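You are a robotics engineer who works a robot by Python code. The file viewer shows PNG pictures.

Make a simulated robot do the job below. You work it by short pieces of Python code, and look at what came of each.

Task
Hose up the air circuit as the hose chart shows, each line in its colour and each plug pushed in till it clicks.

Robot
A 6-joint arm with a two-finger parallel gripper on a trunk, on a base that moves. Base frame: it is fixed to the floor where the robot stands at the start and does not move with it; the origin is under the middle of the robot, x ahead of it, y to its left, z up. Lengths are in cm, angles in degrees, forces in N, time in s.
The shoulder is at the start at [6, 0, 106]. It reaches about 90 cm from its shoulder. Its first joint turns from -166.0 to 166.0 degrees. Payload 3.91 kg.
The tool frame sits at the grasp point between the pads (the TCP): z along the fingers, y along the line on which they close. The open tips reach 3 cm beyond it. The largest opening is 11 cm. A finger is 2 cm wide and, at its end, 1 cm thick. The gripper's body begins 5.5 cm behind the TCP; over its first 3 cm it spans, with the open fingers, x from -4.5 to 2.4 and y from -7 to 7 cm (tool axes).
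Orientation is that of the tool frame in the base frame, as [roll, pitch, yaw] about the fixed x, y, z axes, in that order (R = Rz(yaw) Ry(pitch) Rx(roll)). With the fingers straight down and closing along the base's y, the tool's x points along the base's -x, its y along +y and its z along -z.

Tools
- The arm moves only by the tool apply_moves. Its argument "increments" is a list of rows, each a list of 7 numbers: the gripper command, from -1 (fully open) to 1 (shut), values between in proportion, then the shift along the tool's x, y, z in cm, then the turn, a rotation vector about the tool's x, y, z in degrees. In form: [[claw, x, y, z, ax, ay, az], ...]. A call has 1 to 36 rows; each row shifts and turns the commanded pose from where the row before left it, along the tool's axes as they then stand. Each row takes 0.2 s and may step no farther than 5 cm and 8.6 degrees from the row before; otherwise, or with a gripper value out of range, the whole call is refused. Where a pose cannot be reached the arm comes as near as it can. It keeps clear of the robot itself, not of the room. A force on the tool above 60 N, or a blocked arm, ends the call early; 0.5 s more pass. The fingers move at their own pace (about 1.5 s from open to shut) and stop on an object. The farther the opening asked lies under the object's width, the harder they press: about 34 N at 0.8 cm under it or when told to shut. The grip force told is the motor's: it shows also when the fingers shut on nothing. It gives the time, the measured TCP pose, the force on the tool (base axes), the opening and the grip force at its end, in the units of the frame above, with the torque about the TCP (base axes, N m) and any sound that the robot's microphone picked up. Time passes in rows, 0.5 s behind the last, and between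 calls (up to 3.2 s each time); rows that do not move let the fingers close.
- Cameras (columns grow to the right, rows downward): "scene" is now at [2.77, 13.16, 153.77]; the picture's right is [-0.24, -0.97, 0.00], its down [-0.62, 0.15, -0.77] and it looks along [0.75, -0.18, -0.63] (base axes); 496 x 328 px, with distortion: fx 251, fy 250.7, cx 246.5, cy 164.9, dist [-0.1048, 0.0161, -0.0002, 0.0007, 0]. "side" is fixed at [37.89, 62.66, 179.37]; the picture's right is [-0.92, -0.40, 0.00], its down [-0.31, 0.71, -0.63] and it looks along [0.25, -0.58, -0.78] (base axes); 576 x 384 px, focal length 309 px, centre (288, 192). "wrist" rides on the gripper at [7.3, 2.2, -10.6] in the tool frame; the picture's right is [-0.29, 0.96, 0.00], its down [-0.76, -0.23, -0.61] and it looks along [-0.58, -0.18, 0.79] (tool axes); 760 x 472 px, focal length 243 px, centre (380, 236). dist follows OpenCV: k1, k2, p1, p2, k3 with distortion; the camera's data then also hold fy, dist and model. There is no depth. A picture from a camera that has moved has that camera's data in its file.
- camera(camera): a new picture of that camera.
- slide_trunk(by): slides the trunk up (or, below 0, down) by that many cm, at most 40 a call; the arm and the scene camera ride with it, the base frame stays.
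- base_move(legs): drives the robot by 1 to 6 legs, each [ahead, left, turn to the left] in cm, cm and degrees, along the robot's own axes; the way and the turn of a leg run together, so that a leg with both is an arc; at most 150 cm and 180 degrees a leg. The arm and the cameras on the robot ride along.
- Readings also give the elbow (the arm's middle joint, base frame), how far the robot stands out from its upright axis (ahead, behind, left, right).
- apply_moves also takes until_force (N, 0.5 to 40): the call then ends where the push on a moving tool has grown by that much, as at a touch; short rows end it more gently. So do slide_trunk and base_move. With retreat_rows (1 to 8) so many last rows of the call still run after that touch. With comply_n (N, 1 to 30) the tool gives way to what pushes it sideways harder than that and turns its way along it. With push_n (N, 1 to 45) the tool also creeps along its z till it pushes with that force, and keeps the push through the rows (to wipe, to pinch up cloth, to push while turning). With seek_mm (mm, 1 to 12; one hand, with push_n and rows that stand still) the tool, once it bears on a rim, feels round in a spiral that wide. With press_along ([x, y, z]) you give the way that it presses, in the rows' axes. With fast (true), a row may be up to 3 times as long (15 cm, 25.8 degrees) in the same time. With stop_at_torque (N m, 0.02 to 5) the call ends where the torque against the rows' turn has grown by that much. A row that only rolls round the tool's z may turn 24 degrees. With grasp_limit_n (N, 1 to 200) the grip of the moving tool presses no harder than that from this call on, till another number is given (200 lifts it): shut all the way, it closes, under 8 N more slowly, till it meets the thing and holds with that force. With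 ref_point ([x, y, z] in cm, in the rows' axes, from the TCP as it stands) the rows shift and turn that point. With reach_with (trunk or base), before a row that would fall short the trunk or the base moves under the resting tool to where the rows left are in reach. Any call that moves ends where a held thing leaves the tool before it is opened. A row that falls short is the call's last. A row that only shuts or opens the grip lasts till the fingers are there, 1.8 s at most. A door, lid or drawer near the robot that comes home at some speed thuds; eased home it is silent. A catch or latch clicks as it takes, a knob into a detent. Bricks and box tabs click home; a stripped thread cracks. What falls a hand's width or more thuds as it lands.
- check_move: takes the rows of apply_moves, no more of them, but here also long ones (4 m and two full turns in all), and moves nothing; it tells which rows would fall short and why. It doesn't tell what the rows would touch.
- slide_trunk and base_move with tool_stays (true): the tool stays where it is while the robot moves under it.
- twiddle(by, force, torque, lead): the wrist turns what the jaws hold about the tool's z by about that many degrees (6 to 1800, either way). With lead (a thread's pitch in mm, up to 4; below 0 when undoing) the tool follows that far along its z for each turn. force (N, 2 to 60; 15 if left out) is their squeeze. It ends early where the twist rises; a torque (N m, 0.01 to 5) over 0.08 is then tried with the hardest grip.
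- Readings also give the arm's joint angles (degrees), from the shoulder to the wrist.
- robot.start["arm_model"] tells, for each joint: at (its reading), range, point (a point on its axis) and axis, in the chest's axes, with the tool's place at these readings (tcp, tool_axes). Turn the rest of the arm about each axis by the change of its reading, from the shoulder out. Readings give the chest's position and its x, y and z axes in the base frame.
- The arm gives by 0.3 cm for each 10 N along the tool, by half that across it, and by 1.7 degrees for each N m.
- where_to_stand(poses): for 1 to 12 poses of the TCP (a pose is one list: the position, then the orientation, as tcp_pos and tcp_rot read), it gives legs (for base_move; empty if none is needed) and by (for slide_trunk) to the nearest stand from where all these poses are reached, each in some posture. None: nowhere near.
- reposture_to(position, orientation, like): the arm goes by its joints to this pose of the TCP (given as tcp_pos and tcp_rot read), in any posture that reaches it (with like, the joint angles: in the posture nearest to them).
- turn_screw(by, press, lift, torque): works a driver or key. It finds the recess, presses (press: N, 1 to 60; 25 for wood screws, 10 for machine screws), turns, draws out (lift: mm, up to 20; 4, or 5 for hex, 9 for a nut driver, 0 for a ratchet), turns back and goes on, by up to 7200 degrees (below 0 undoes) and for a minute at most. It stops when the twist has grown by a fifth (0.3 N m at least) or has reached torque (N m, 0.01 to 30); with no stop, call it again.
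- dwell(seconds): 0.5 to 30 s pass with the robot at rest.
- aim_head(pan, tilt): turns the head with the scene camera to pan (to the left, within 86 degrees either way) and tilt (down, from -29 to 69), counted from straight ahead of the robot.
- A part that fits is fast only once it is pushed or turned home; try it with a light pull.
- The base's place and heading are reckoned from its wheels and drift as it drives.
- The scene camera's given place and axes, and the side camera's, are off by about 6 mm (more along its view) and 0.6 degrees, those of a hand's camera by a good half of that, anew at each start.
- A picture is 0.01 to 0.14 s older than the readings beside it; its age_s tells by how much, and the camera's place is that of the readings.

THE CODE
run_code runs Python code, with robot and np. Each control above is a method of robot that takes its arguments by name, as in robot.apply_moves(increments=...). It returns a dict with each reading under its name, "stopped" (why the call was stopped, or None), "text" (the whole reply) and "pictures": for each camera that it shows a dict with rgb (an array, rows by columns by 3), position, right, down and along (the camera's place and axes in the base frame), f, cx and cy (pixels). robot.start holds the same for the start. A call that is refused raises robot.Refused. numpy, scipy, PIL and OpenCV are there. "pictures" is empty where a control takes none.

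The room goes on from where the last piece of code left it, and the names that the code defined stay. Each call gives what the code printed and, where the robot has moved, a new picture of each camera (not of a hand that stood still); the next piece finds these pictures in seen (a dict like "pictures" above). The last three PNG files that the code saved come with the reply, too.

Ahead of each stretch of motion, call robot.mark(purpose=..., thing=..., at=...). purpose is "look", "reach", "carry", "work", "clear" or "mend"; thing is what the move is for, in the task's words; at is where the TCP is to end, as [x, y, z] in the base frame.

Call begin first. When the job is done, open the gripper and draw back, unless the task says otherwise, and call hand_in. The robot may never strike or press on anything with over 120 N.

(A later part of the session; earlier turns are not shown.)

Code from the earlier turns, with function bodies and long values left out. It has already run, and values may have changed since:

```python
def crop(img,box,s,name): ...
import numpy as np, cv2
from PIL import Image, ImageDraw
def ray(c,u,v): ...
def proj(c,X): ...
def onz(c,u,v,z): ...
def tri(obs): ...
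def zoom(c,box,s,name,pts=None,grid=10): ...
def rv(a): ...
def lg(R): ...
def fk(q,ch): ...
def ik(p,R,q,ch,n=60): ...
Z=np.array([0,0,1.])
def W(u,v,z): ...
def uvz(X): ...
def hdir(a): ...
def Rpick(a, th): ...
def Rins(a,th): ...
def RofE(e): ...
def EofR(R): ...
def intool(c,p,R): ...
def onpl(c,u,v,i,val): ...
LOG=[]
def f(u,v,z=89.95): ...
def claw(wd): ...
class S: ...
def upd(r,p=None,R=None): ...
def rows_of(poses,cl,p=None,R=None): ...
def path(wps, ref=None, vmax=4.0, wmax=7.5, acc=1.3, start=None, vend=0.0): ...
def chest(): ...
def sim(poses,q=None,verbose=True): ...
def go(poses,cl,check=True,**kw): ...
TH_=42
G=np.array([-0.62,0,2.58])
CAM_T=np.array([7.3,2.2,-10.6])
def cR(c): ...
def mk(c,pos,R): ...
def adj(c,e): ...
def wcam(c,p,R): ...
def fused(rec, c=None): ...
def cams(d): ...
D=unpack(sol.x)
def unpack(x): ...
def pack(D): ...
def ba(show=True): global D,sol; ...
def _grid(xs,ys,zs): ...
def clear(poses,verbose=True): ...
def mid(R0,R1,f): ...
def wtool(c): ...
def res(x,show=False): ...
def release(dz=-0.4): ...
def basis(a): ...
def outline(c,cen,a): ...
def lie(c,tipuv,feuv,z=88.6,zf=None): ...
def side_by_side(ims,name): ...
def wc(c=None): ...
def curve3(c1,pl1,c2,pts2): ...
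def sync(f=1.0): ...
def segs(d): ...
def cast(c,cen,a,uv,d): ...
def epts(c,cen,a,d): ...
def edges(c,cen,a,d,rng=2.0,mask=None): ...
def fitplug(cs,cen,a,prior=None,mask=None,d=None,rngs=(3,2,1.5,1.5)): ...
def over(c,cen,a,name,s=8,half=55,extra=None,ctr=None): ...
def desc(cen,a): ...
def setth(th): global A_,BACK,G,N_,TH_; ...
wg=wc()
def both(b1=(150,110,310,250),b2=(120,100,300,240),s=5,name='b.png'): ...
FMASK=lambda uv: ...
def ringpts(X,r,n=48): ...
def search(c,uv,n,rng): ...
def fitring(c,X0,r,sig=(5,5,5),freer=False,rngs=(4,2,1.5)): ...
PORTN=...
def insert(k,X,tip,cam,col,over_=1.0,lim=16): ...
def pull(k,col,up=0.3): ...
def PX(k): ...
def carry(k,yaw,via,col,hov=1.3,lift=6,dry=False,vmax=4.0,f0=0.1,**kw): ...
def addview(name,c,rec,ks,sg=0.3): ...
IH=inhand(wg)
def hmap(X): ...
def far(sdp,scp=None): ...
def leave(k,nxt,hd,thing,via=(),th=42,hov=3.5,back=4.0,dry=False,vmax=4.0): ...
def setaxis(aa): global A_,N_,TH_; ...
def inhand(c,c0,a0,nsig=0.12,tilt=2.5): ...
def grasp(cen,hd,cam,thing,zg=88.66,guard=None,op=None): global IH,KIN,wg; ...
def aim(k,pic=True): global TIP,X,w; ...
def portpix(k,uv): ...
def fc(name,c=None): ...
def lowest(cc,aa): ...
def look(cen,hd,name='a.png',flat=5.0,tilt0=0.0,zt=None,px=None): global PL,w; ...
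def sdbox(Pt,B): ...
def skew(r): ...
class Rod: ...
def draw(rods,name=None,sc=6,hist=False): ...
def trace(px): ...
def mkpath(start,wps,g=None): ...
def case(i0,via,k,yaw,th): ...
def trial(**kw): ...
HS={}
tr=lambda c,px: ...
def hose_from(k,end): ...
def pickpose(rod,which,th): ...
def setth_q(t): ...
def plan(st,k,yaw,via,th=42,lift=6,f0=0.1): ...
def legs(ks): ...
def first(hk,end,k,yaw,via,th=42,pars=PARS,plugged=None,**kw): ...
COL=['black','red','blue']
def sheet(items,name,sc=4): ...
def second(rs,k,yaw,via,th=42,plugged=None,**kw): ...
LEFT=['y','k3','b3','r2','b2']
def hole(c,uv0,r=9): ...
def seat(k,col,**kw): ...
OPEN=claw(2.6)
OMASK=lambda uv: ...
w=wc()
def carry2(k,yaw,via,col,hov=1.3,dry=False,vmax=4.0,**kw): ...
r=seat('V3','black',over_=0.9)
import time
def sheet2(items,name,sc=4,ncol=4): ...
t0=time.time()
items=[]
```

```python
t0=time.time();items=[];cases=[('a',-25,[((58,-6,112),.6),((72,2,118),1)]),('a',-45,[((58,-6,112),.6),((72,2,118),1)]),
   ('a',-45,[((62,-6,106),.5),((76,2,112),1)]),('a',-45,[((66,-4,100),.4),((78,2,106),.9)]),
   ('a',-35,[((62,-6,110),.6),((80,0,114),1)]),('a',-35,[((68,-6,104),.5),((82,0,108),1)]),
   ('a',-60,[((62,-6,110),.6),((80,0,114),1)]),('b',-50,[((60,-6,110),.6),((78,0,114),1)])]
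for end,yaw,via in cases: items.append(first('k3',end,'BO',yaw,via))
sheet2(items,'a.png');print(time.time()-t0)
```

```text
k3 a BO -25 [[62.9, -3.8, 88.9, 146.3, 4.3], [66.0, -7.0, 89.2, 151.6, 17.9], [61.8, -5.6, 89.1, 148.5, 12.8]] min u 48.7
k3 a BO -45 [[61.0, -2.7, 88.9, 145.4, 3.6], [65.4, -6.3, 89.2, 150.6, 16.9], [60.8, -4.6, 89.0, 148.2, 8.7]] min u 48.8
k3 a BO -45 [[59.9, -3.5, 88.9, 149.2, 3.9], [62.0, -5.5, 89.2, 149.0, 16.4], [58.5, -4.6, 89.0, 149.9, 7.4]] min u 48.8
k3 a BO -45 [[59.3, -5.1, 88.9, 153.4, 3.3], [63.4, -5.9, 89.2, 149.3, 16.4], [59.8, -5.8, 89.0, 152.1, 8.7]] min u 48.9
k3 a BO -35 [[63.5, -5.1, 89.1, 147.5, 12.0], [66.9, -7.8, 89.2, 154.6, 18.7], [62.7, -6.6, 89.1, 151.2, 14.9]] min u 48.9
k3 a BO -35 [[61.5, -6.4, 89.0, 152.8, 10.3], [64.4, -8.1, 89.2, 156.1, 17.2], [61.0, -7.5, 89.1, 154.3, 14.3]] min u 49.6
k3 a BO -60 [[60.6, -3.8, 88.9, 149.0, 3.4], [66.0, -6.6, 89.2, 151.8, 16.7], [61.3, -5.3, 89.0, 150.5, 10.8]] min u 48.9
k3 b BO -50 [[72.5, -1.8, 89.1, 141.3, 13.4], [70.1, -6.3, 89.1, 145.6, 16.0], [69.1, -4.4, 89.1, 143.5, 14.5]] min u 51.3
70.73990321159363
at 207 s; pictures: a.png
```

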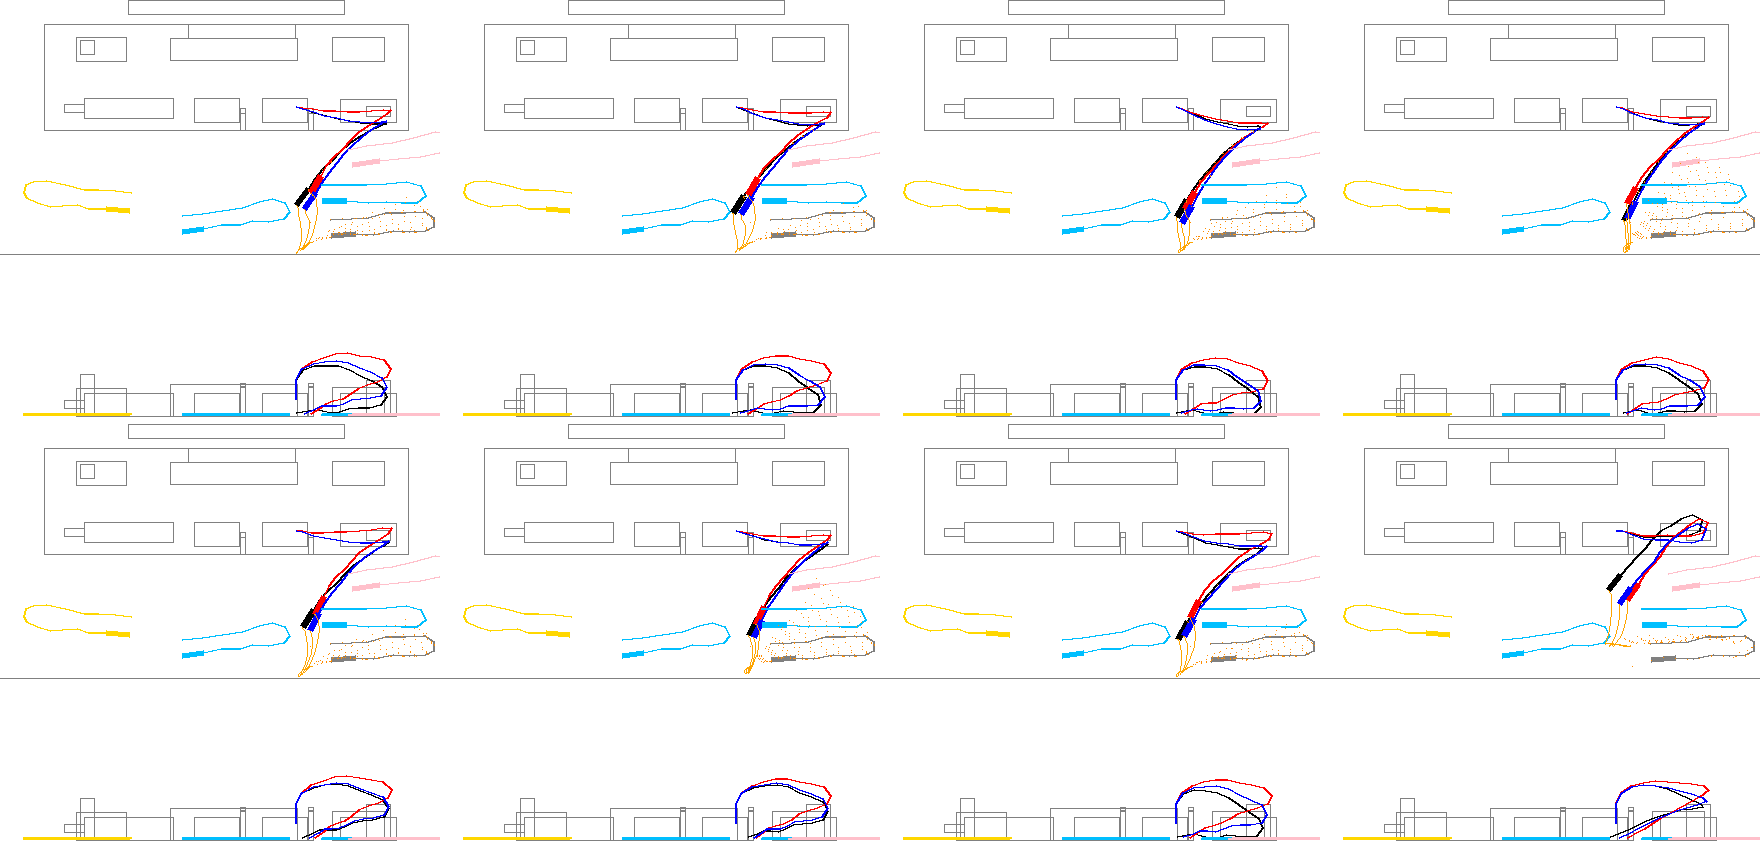

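```python
t0=time.time();items=[];cases=[('b',-50,[((58,-6,106),.6),((76,0,108),1)]),('b',-35,[((58,-6,106),.6),((76,0,108),1)]),
   ('b',-50,[((55,-8,106),.7),((72,-3,106),1)]),('b',-40,[((54,-8,106),.5),((70,-2,110),.9)])]
for end,yaw,via in cases: items.append(first('k3',end,'BO',yaw,via))
it2=[]
for yaw,via in [(20,lambda p:[((p[0]-1,p[1]-1,106),.5),((80,3,111),.9),((95,9,107),1)]),(0,lambda p:[((p[0]-1,p[1]-1,106),.5),((80,6,111),.9),((95,11,107),1)])]:
    for j in (0,3): it2.append(second(items[j],'V4',yaw,via))
sheet2(items+it2,'a.png');print(time.time()-t0)
setth(42)
for yaw in(-50,-35):
    Ri=Rins(yaw,42);p=PX('BO')+Z*2.1-Ri@G
    print(yaw,ik(p,Ri,np.array(LOG[-1]['q']) if 'q' in LOG[-1] else None,chest()) if False else '');clear([(p,Ri)])
print(D['plug'])
```

```text
k3 b BO -50 [[70.2, -2.1, 89.1, 134.9, 14.2], [68.4, -5.0, 89.1, 140.1, 14.0], [66.1, -3.4, 88.9, 141.1, 5.7]] min u 51.3
k3 b BO -35 [[73.6, -1.9, 89.1, 140.0, 14.1], [70.7, -5.8, 89.2, 143.2, 16.1], [68.1, -4.1, 89.1, 143.5, 13.0]] min u 51.3
k3 b BO -50 [[67.1, -2.9, 89.0, 143.6, 7.8], [67.1, -5.7, 89.1, 143.5, 12.3], [65.2, -4.4, 88.9, 144.8, 5.6]] min u 51.3
k3 b BO -40 [[71.4, -2.9, 89.1, 143.1, 13.6], [69.5, -6.5, 89.1, 145.5, 14.9], [66.7, -4.5, 89.1, 147.0, 13.6]] min u 51.3
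 then V4 20 fmax [np.float64(0.3), np.float64(0.3), np.float64(0.3)] apex [[79.0, 15.0, 114.0], [90.0, 4.0, 123.0], [88.0, 5.0, 122.0]]
 then V4 20 fmax [np.float64(0.2), np.float64(0.3), np.float64(0.3)] apex [[82.0, 12.0, 119.0], [91.0, 2.0, 123.0], [90.0, 3.0, 123.0]]
 then V4 0 fmax [np.float64(0.2), np.float64(0.3), np.float64(0.3)] apex [[80.0, 15.0, 115.0], [90.0, 3.0, 123.0], [89.0, 4.0, 123.0]]
 then V4 0 fmax [np.float64(0.2), np.float64(0.3), np.float64(0.3)] apex [[83.0, 11.0, 120.0], [92.0, 2.0, 123.0], [91.0, 2.0, 123.0]]
65.44690322875977
G [-0.62  0.    2.58] BACK 0.57
-50 
clear [('body', 6.3, 0), ('cam', 3.0, 0), ('fing', 0.7, 0)]
-35 
clear [('body', 6.3, 0), ('cam', 10.2, 0), ('fing', 0.7, 0)]
{'k1a': array([74.03021057, 64.706792  , 90.        ]), 'k1b': array([69.79172883, 65.12541662, 90.        ]), 'ya': array([ 63.23490796,  37.11049624, -96.52997494]), 'yb': array([ 59.09562295,  37.54290171, -96.15751159]), 'k2a': array([56.8099526 , 66.45288008, 90.        ]), 'k2b': array([52.62748132, 66.49132735, 90.        ]), 'b1a': array([75.83017654, 31.76578149, 83.21124177]), 'b1b': array([71.65185293, 32.24794222, 83.38783158]), 'r1a': array([65.87704128, 28.81031836, 84.38212975]), 'r1b': array([62.3141923 , 29.33308706, 86.87982135]), 'b2a': array([57.76605228, 28.32979807, 95.74096306]), 'b2b': array([53.56333349, 28.08938256, 98.28630741]), 'r2a': array([ 74.10872079, -12.74691088,  90.        ]), 'r2b': array([ 69.86155801, -13.37536295,  98.67657079]), 'b3a': array([65.77270578, -5.99441236, 89.0213958 ]), 'b3b': array([61.58502098, -5.98161351, 89.55346464]), 'k3a': array([56.82011501, -7.97569284, 94.06081096]), 'k3b': array([52.63128435, -8.31616787, 93.95843216])}
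at 207 s; pictures: a.png
```

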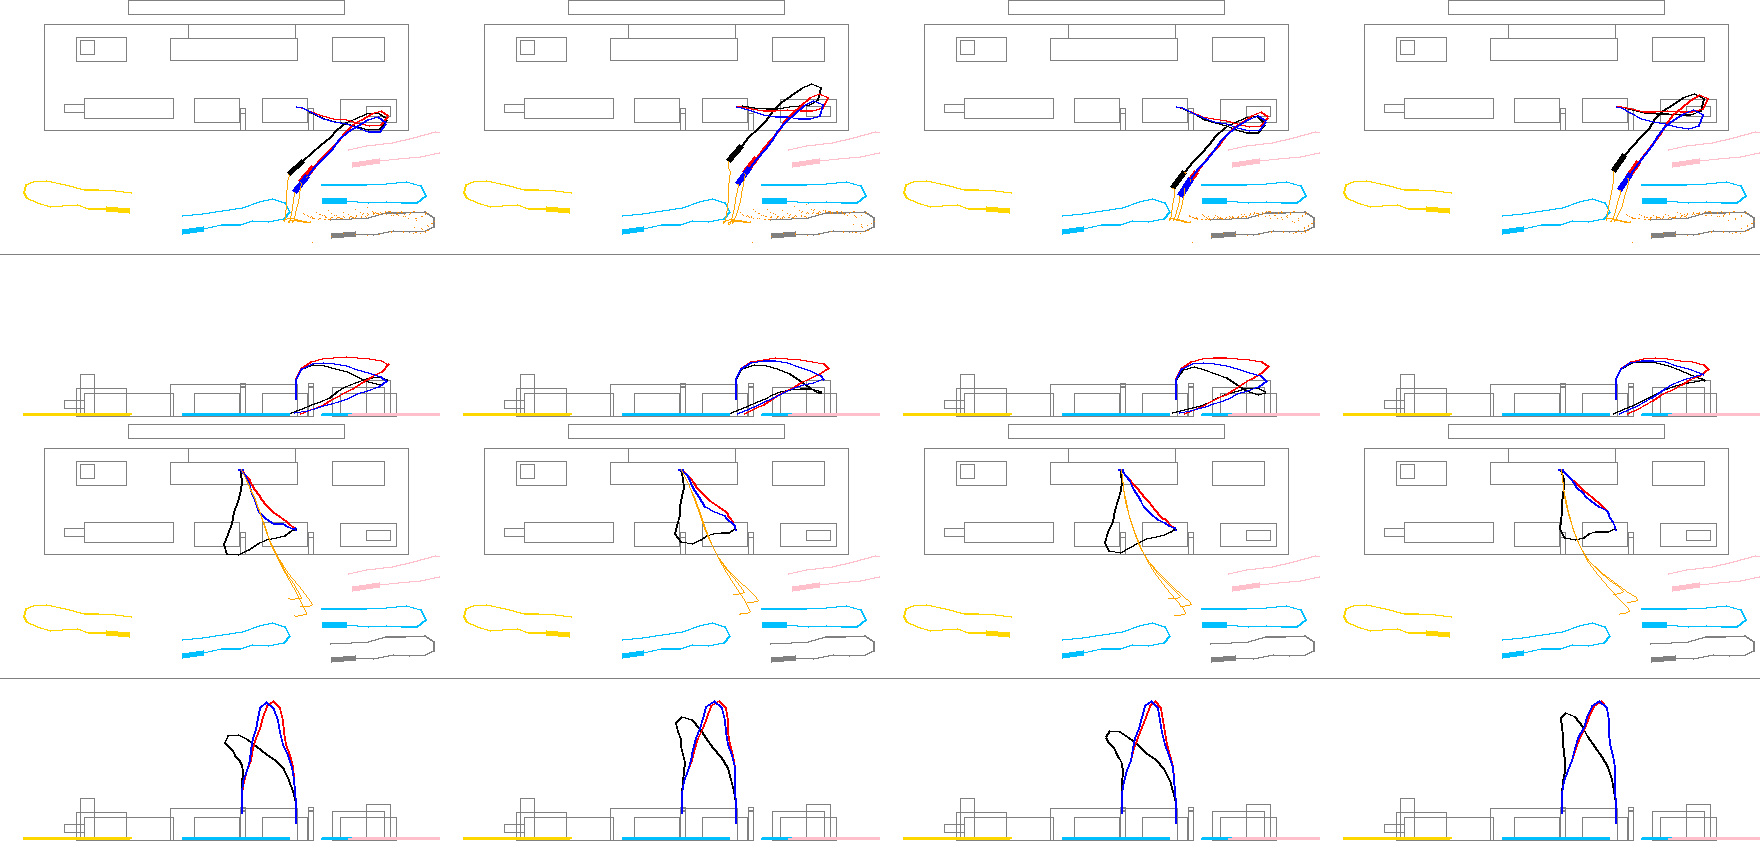

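```python
p=D['plug']['k3b'];nx=W(p[0],p[1],88.78);hd=p[2]
via=[(W(87,19.5,110),0.0),(W(74,15,109),0.25),(W(59,0,101),0.8)]
ps=leave('V3',nx,hd,"black hose (VALVES 4 line), first plug",via=via,th=42,hov=3.0,back=6,dry=True)
print(len(ps));print(robot.check_move(increments=rows_of(ps,OPEN))['text'])
print(OPEN,claw(2.6))
for p_,R_ in ps: print(uvz(p_+R_@G).round(1),uvz(p_+R_@CAM_T).round(1))
```

```text
G [-0.62  0.    2.58] BACK 0.57
clear [('body', 7.3, 22), ('cam', 8.2, 0), ('fing', 2.8, 0)]
sim n 24 ok True min [-15.   7.  55. -30.  36.  26.] max [55. 48. 89. 25. 99. 46.] step [6. 5. 6. 7. 4. 2.] end [55. 38. 86. 23. 99. 26.]
24
every row is in reach
0.5272727272727273 0.5272727272727273
[99.8 15.9 98.8] [ 85.9  21.9 102.2]
[ 98.4  16.3 100.2] [ 84.5  22.3 103.7]
[ 96.   16.9 102.5] [ 82.1  22.9 106. ]
[ 93.4  17.9 105.3] [ 79.5  23.9 108.8]
[ 90.8  18.8 108.1] [ 76.9  24.8 111.6]
[ 87.5  19.5 110. ] [ 73.6  25.5 113.4]
[ 83.6  19.  109.9] [ 69.9  25.2 114.1]
[ 80.1  17.9 109.7] [ 67.3  24.5 115.3]
[ 77.4  16.7 109.4] [ 65.4  23.6 116.6]
[ 74.9  15.5 109.1] [ 63.9  22.4 117.7]
[ 72.6  14.1 108.7] [ 62.6  20.8 118.6]
[ 70.5  12.7 108.2] [ 61.7  19.  119.3]
[ 68.6  11.1 107.6] [ 61.   16.9 119.8]
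[ 66.9   9.5 106.8] [ 60.6  14.6 120. ]
[ 65.3   7.7 105.9] [ 60.3  12.  119.9]
[ 63.8   5.9 104.8] [ 60.    9.2 119.5]
[ 62.2   3.9 103.6] [ 59.6   6.1 118.8]
[ 60.5   1.8 102.3] [ 59.1   2.8 117.7]
[ 58.6  -0.4 100.7] [ 58.4  -0.7 116.2]
[56.8 -2.9 98.5] [ 57.5  -4.4 113.9]
[55.1 -5.2 96. ] [ 56.6  -7.9 111.2]
[53.8 -7.2 93.7] [ 55.9 -10.8 108.7]
[53.  -8.4 92.3] [ 55.4 -12.5 107.1]
[52.7 -8.9 91.8] [ 55.2 -13.2 106.5]
at 207 s; pictures: scene, wrist, side
```

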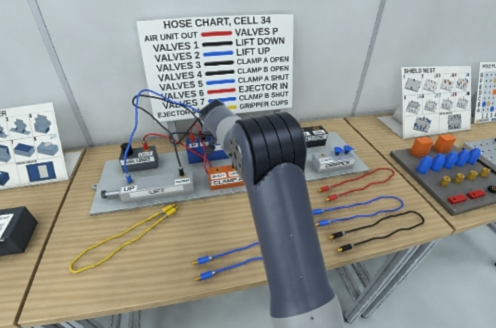

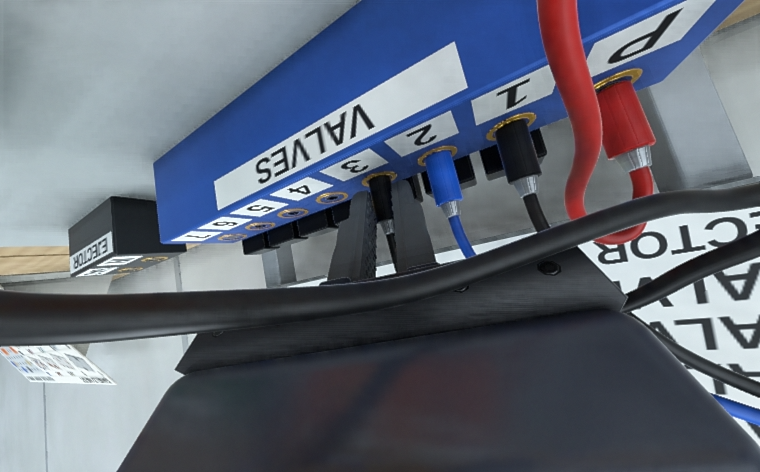

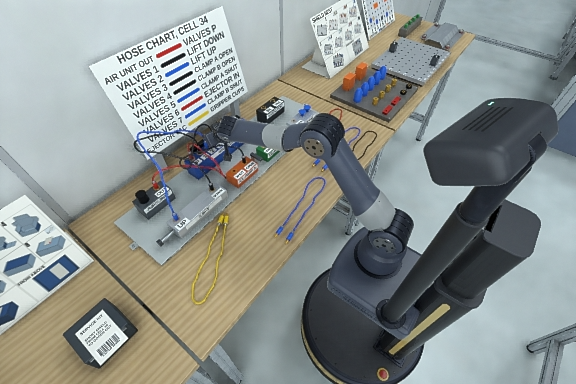

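```python
r=leave('V3',nx,hd,"black hose (VALVES 4 line), first plug",via=via,th=42,hov=3.0,back=6)
cen,hd=look(nx,hd,flat=0.5)
both((130,100,310,240),(110,70,300,220))
```

```text
G [-0.62  0.    2.58] BACK 0.57
clear [('body', 7.3, 22), ('cam', 8.2, 0), ('fing', 2.8, 0)]
sim n 24 ok True min [-15.   7.  55. -30.  36.  26.] max [55. 48. 89. 25. 99. 46.] step [6. 5. 6. 7. 4. 2.] end [55. 38. 86. 23. 99. 26.]
#74 t207.5 tcp(uvz) [98.25 16.22 99.48] err [ 0.08 -0.14 -0.03] [ 0.1 -0.4 -0.1] F [1.2 0.5 0.4] T [-0.    0.02 -0.01] w 2.65 0.0 q [ -7.5  48.6  55.1 -28.5  35.8  40.3] chestz 98.34 stop: None ["joints allow a turn about the tool's z of: [130.0, -210.0]", 'stops so far: 1, the hardest at 64 N']
sim n 24 ok True min [-15.   7.  55. -30.  36.  26.] max [55. 49. 89. 25. 99. 46.] step [6. 5. 6. 7. 4. 2.] end [55. 38. 86. 23. 99. 26.]
#75 t212.8 tcp(uvz) [ 52.79 -10.64  93.72] err [ 0.02 -0.26 -0.25] [ 0.3 -0.  -0.1] F [-0.2 -0.7  0.4] T [ 0.03 -0.   -0.03] w 2.65 0.1 q [55.3 38.2 85.7 23.2 99.  25.7] chestz 98.29 stop: None ["joints allow a turn about the tool's z of: [140.0, -190.0]", 'stops so far: 1, the hardest at 64 N']
centre [52.64 -8.27 88.69] heading 93.7 tilt(tip down) -0.1 rms 0.46 n 84
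 free: centre [52.59 -8.17 88.41] heading 93.0 tilt(tip down) -3.2 rms 0.44
at 213 s; pictures: scene, wrist, side, a.png, b.png
```

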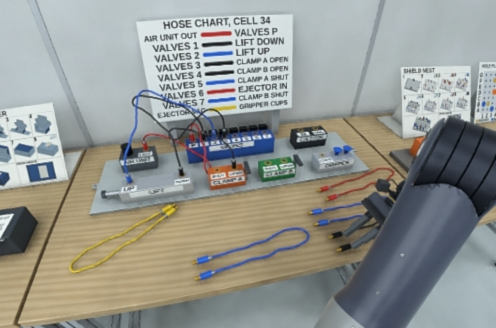

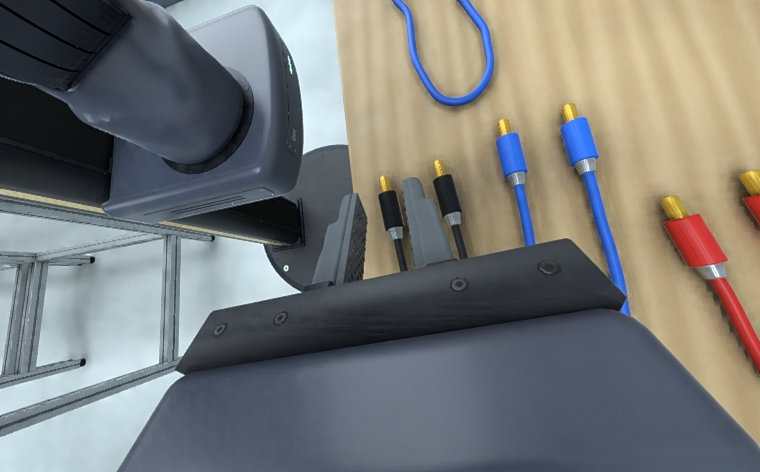

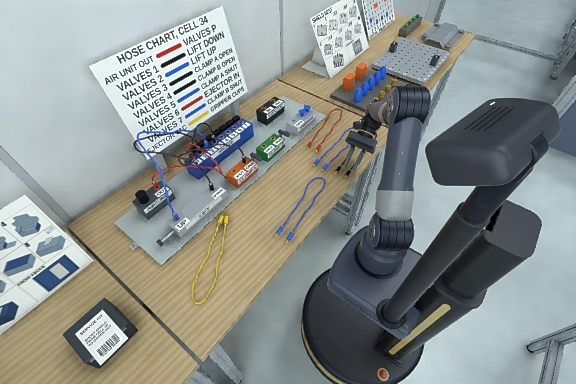

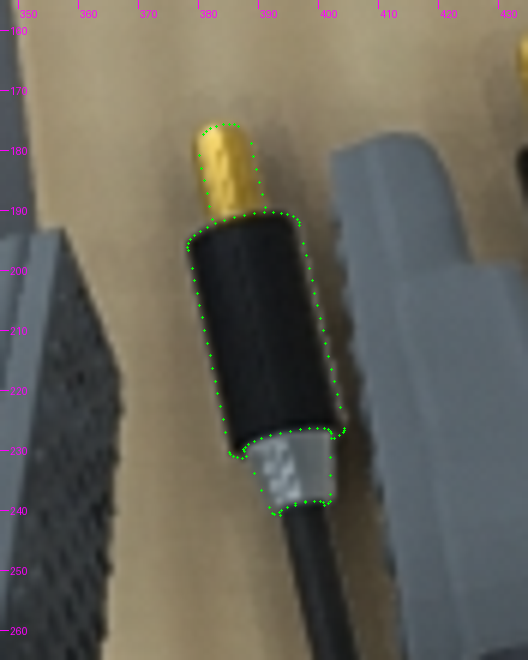

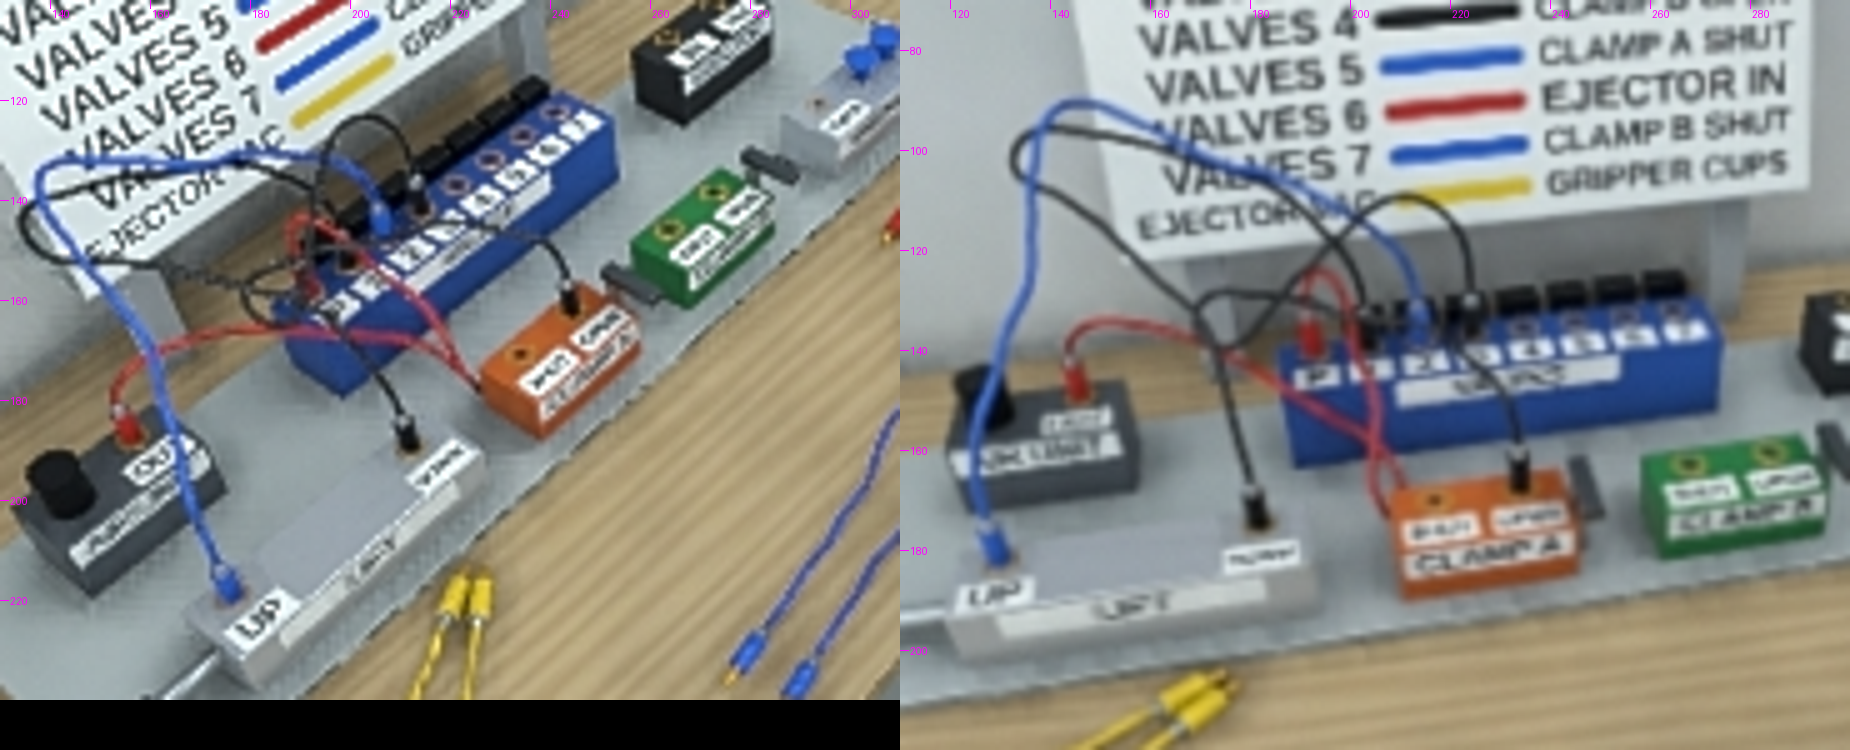

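```python
r=grasp(cen,hd,w,"black hose (VALVES 4 line), first plug",zg=88.64)
over(wtool(wg),IH[0],IH[1],'a.png',s=6,half=65,ctr=(380,178))
ps=carry('BO',-30,[(W(58,-6,105),.6),(W(76,0,107),1)],'black',dry=True)
print(robot.check_move(increments=rows_of(ps,1.0))['text'])
```

```text
clear [('body', 4.3, 3), ('cam', 14.5, 3), ('fing', 0.2, 3)]
sim n 6 ok True min [55. 38. 86. 23. 95. 24.] max [55. 40. 88. 23. 99. 26.] step [0. 1. 1. 0. 2. 1.] end [55. 40. 88. 23. 95. 24.]
#76 t214.7 tcp(uvz) [ 52.71 -10.37  90.76] err [-0.03 -0.18 -0.24] [ 0.5 -0.1 -0.6] F [-1.2 -0.5  1. ] T [-0.01  0.03  0.04] w 1.32 33.9 q [55.2 41.1 87.5 23.2 94.7 24.3] chestz 98.29 stop: None ['mean force: [-0.59, -0.06, 0.66]', "joints allow a turn about the tool's z of: [140.0, -190.0]", 'stops so far: 1, the hardest at 64 N']
G [52.67 -8.9  88.61]
by kinematics: s 0.63 n 0.08 angle 41.8
in hand: centre s 0.60 n 0.02 | tip s 3.36 n 0.08 y 0.03 | angle 43.2 yaw 0.3 rms 0.41
clear [('body', 10.4, 18), ('cam', 12.6, 18), ('fing', 3.2, 18)]
sim n 21 ok True min [  7.  -1.  85. -32.  29.  15.] max [ 55.  41. 100.  23.  96.  45.] step [6. 6. 5. 9. 7. 7.] end [  8.  30.  85. -32.  29.  45.]
every row is in reach
at 215 s; pictures: scene, wrist, side, a.png
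```

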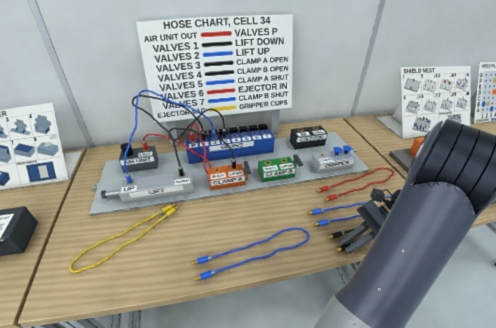

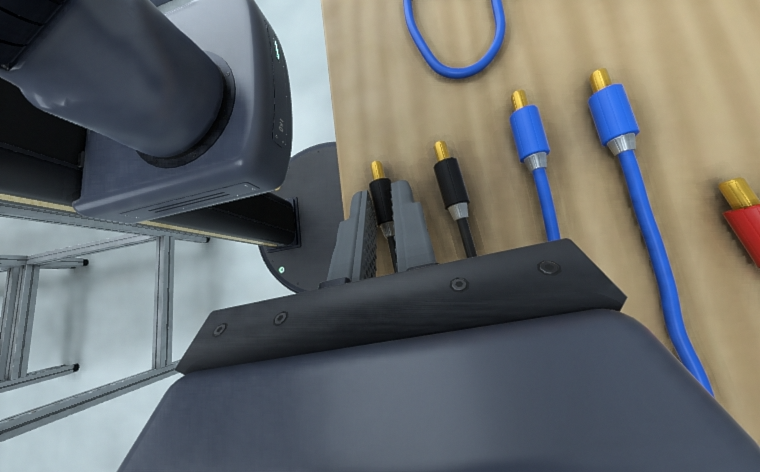

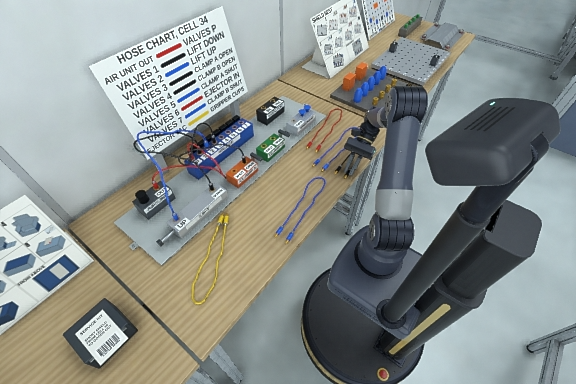

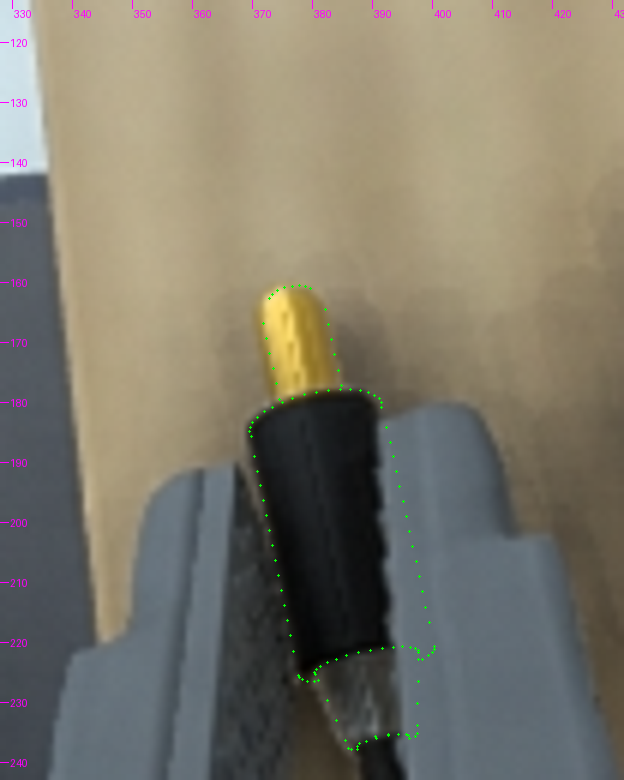

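```python
r=carry('BO',-30,[(W(58,-6,105),.6),(W(76,0,107),1)],'black')
both((220,80,390,240),(220,110,420,270))
```

```text
clear [('body', 10.4, 18), ('cam', 12.6, 18), ('fing', 3.2, 18)]
sim n 21 ok True min [  7.  -1.  85. -32.  29.  15.] max [ 55.  41. 100.  23.  96.  45.] step [6. 6. 5. 9. 7. 7.] end [  8.  30.  85. -32.  29.  45.]
sim n 21 ok True min [  7.  -1.  85. -32.  29.  15.] max [ 55.  41. 100.  23.  96.  45.] step [6. 6. 5. 9. 7. 7.] end [  8.  30.  85. -32.  29.  45.]
#77 t219.3 tcp(uvz) [83.51 -1.49 99.57] err [-0.04 -0.32 -0.13] [ 0.2 -0.3 -0.6] F [-0.5  0.8 -1.8] T [0.01 0.05 0.  ] w 1.32 33.9 q [  8.9  29.9  84.8 -31.5  28.3  45. ] chestz 98.34 stop: None ["joints allow a turn about the tool's z of: [130.0, -210.0]", 'stops so far: 1, the hardest at 64 N']
in hand: centre s 0.55 n 0.10 | tip s 3.31 n 0.09 y 0.05 | angle 42.3 yaw 0.6 rms 0.48
port [85.43 -2.33 93.6 ] vs map [-0.   -0.1   0.04] r 1.168 n 48 tip [85.45 -2.53 94.75] G [85.45 -2.61 98.09]
at 222 s; pictures: scene, wrist, side, a.png, b.png
```

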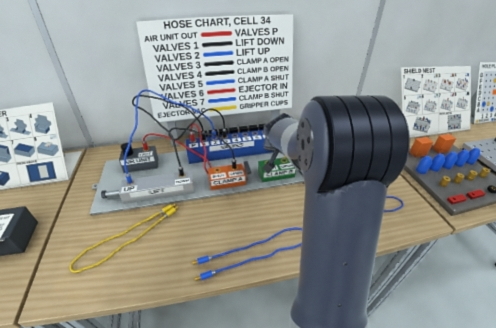

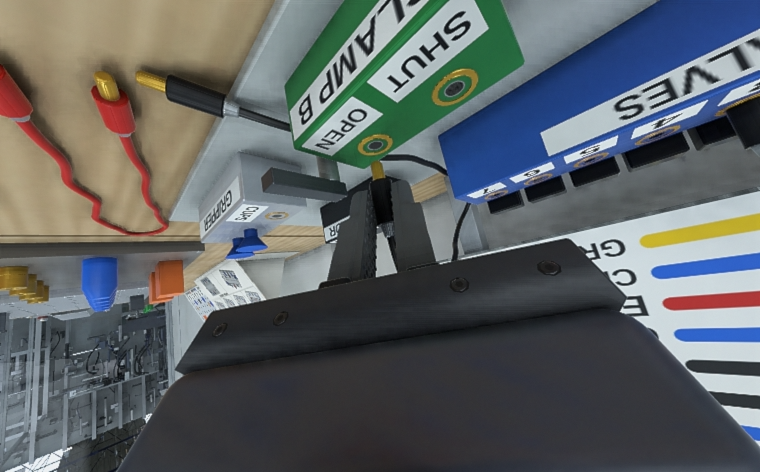

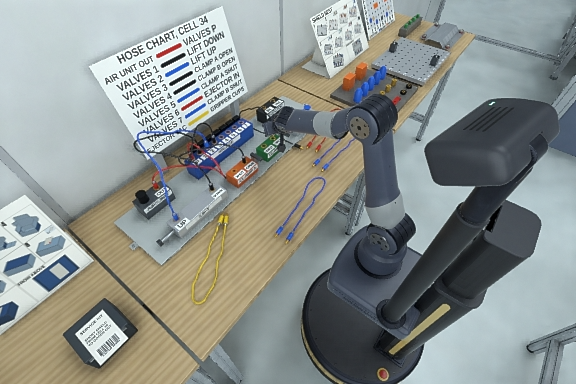

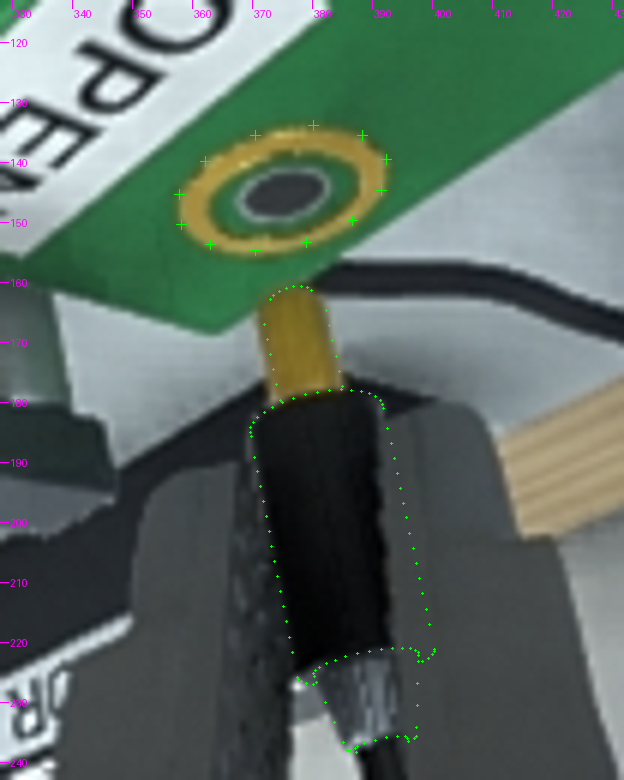

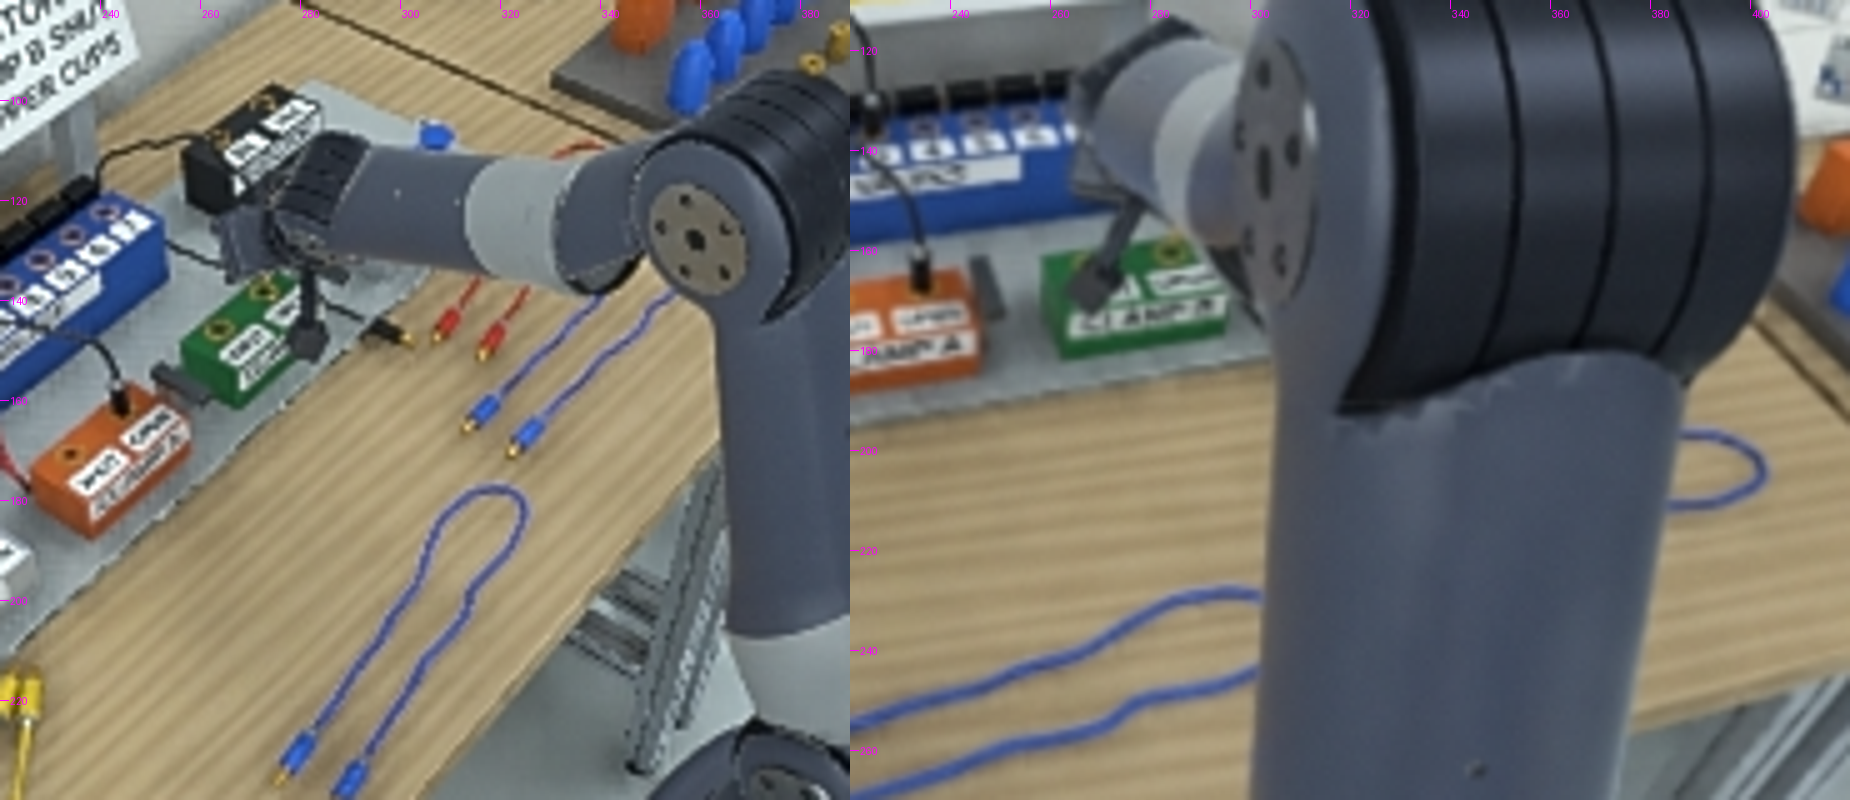

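```python
w_hov=w
r=seat('BO','black',over_=0.75)
w_seat=wc()
side_by_side([zoom(w_hov,(100,50,320,170),4,None),zoom(w_seat,(60,60,280,180),4,None)],'b.png')
```

```text
shift [-0.16  0.28  0.  ] height 1.15
sim n 12 ok True min [  8.  30.  85. -38.  25.  45.] max [  9.  32.  87. -32.  28.  52.] step [1. 0. 0. 1. 0. 1.] end [  8.  32.  87. -38.  25.  52.]
#78 t225.4 tcp(uvz) [83.43 -1.14 97.  ] err [ 0.05 -0.25  0.6 ] [-0.  -0.9 -0.3] F [ 1.2  0.2 13.2] T [-0.1  -0.09  0.03] w 1.32 34.2 q [  8.4  31.8  87.3 -38.1  24.3  52.4] chestz 98.27 stop: None ["joints allow a turn about the tool's z of: [120.0, -220.0]", 'heard: snap', 'stops so far: 1, the hardest at 64 N']
short of seat by -0.01
#79 t226.4 tcp(uvz) [83.49 -1.18 97.05] err [ 0.11 -0.29 -0.45] [ 0.5 -0.  -0.2] F [ 2.7  2.1 -8.1] T [0.14 0.09 0.04] w 1.32 33.8 q [  8.6  31.7  86.6 -35.1  25.5  49.3] chestz 98.21 stop: None ["joints allow a turn about the tool's z of: [120.0, -220.0]", 'stops so far: 1, the hardest at 64 N']
rose by 0.05
at 226 s; pictures: scene, wrist, side, a.png, b.png
```

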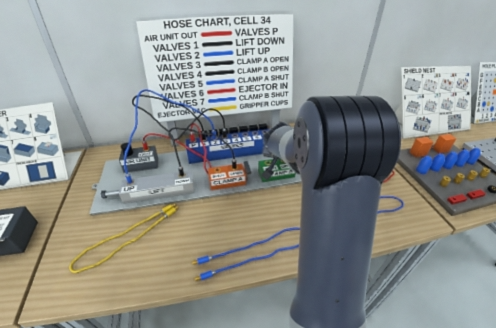

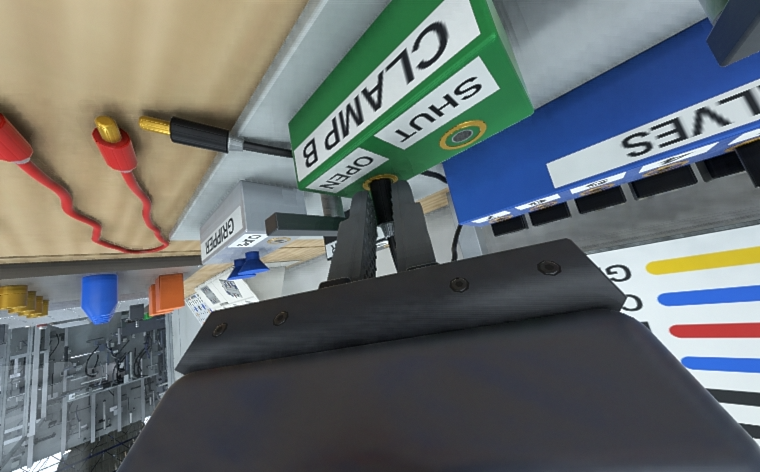

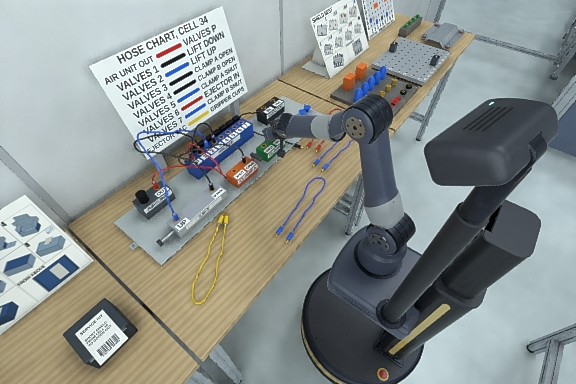

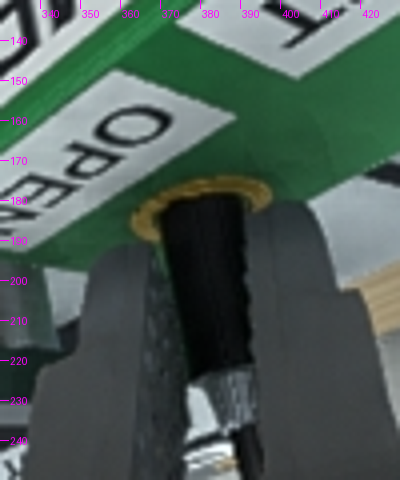

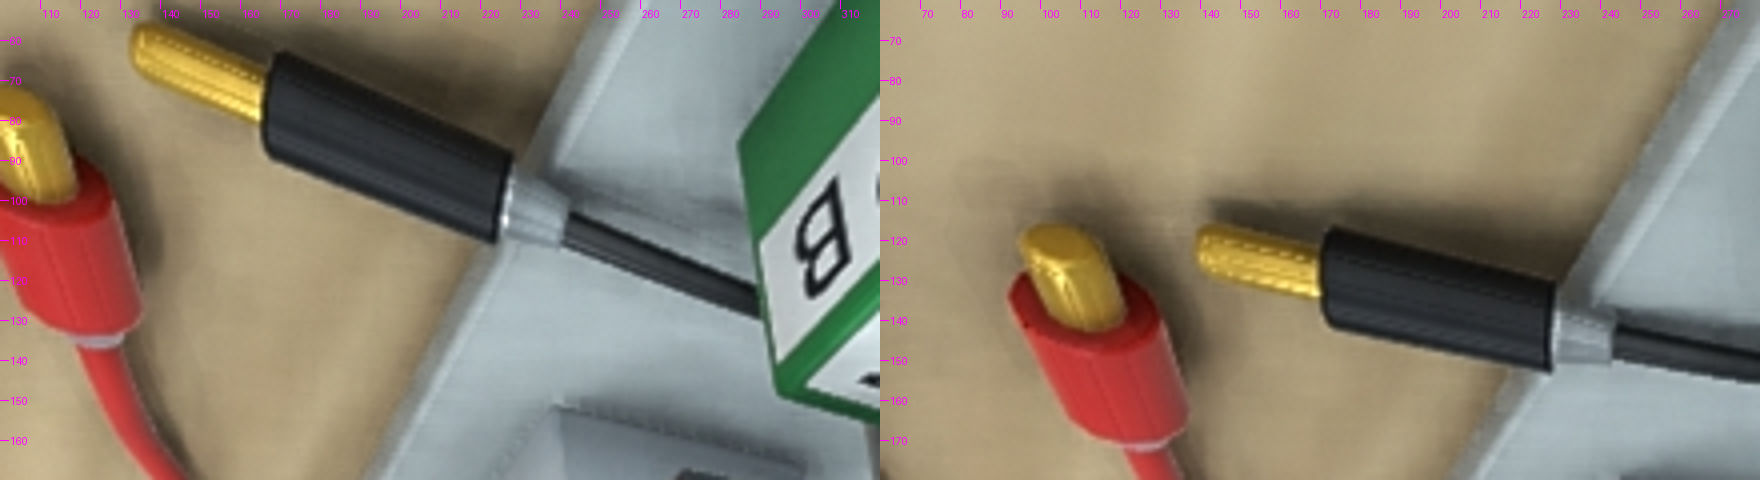

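```python
A,e1=tri([(w_hov,134.5,61),(w_seat,139.5,121.5)]);B,e2=tri([(w_hov,241.5,107),(w_seat,243,144.5)]);print(uvz(A),uvz(B),e1,e2,np.linalg.norm(A-B))
a=(A-B)/np.linalg.norm(A-B);c0=(A+B)/2-0.27*a
cc,aa,rms,E=fitplug([w_hov,w_seat],c0,a,rngs=(5,3,2,1.5,1.5));print(desc(cc,aa),rms,lowest(cc,aa))
for c in (w_hov,w_seat):
    c2,a2,rms,E=fitplug(c,cc,aa,rngs=(3,2,1.5));print(desc(c2,a2),rms)
side_by_side([over(w_hov,cc,aa,None,s=5,half=75),over(w_seat,cc,aa,None,s=5,half=75)],'a.png')
sd=fc('side');sc=fc('scene')
zoom(sd,(220,85,330,175),10,'b.png')
zoom(w_seat,(180,120,520,300),5,'c.png')
```

```text
[74.54154883 -4.30728283 92.28225583] [79.31252527 -7.22244602 90.05926209] [0.04, 0.04] [0.04, 0.04] 6.016817589442077
centre [77.25 -6.76 90.39] heading 158.1 tilt(tip down) -16.5 0.49875925205835514 89.30579568141138
centre [77.62 -8.39 88.81] heading 171.3 tilt(tip down) -4.0 0.40350241908337026
centre [77.2  -6.61 90.49] heading 155.9 tilt(tip down) -17.3 0.5074098174605659
at 226 s; pictures: a.png, b.png, c.png
```

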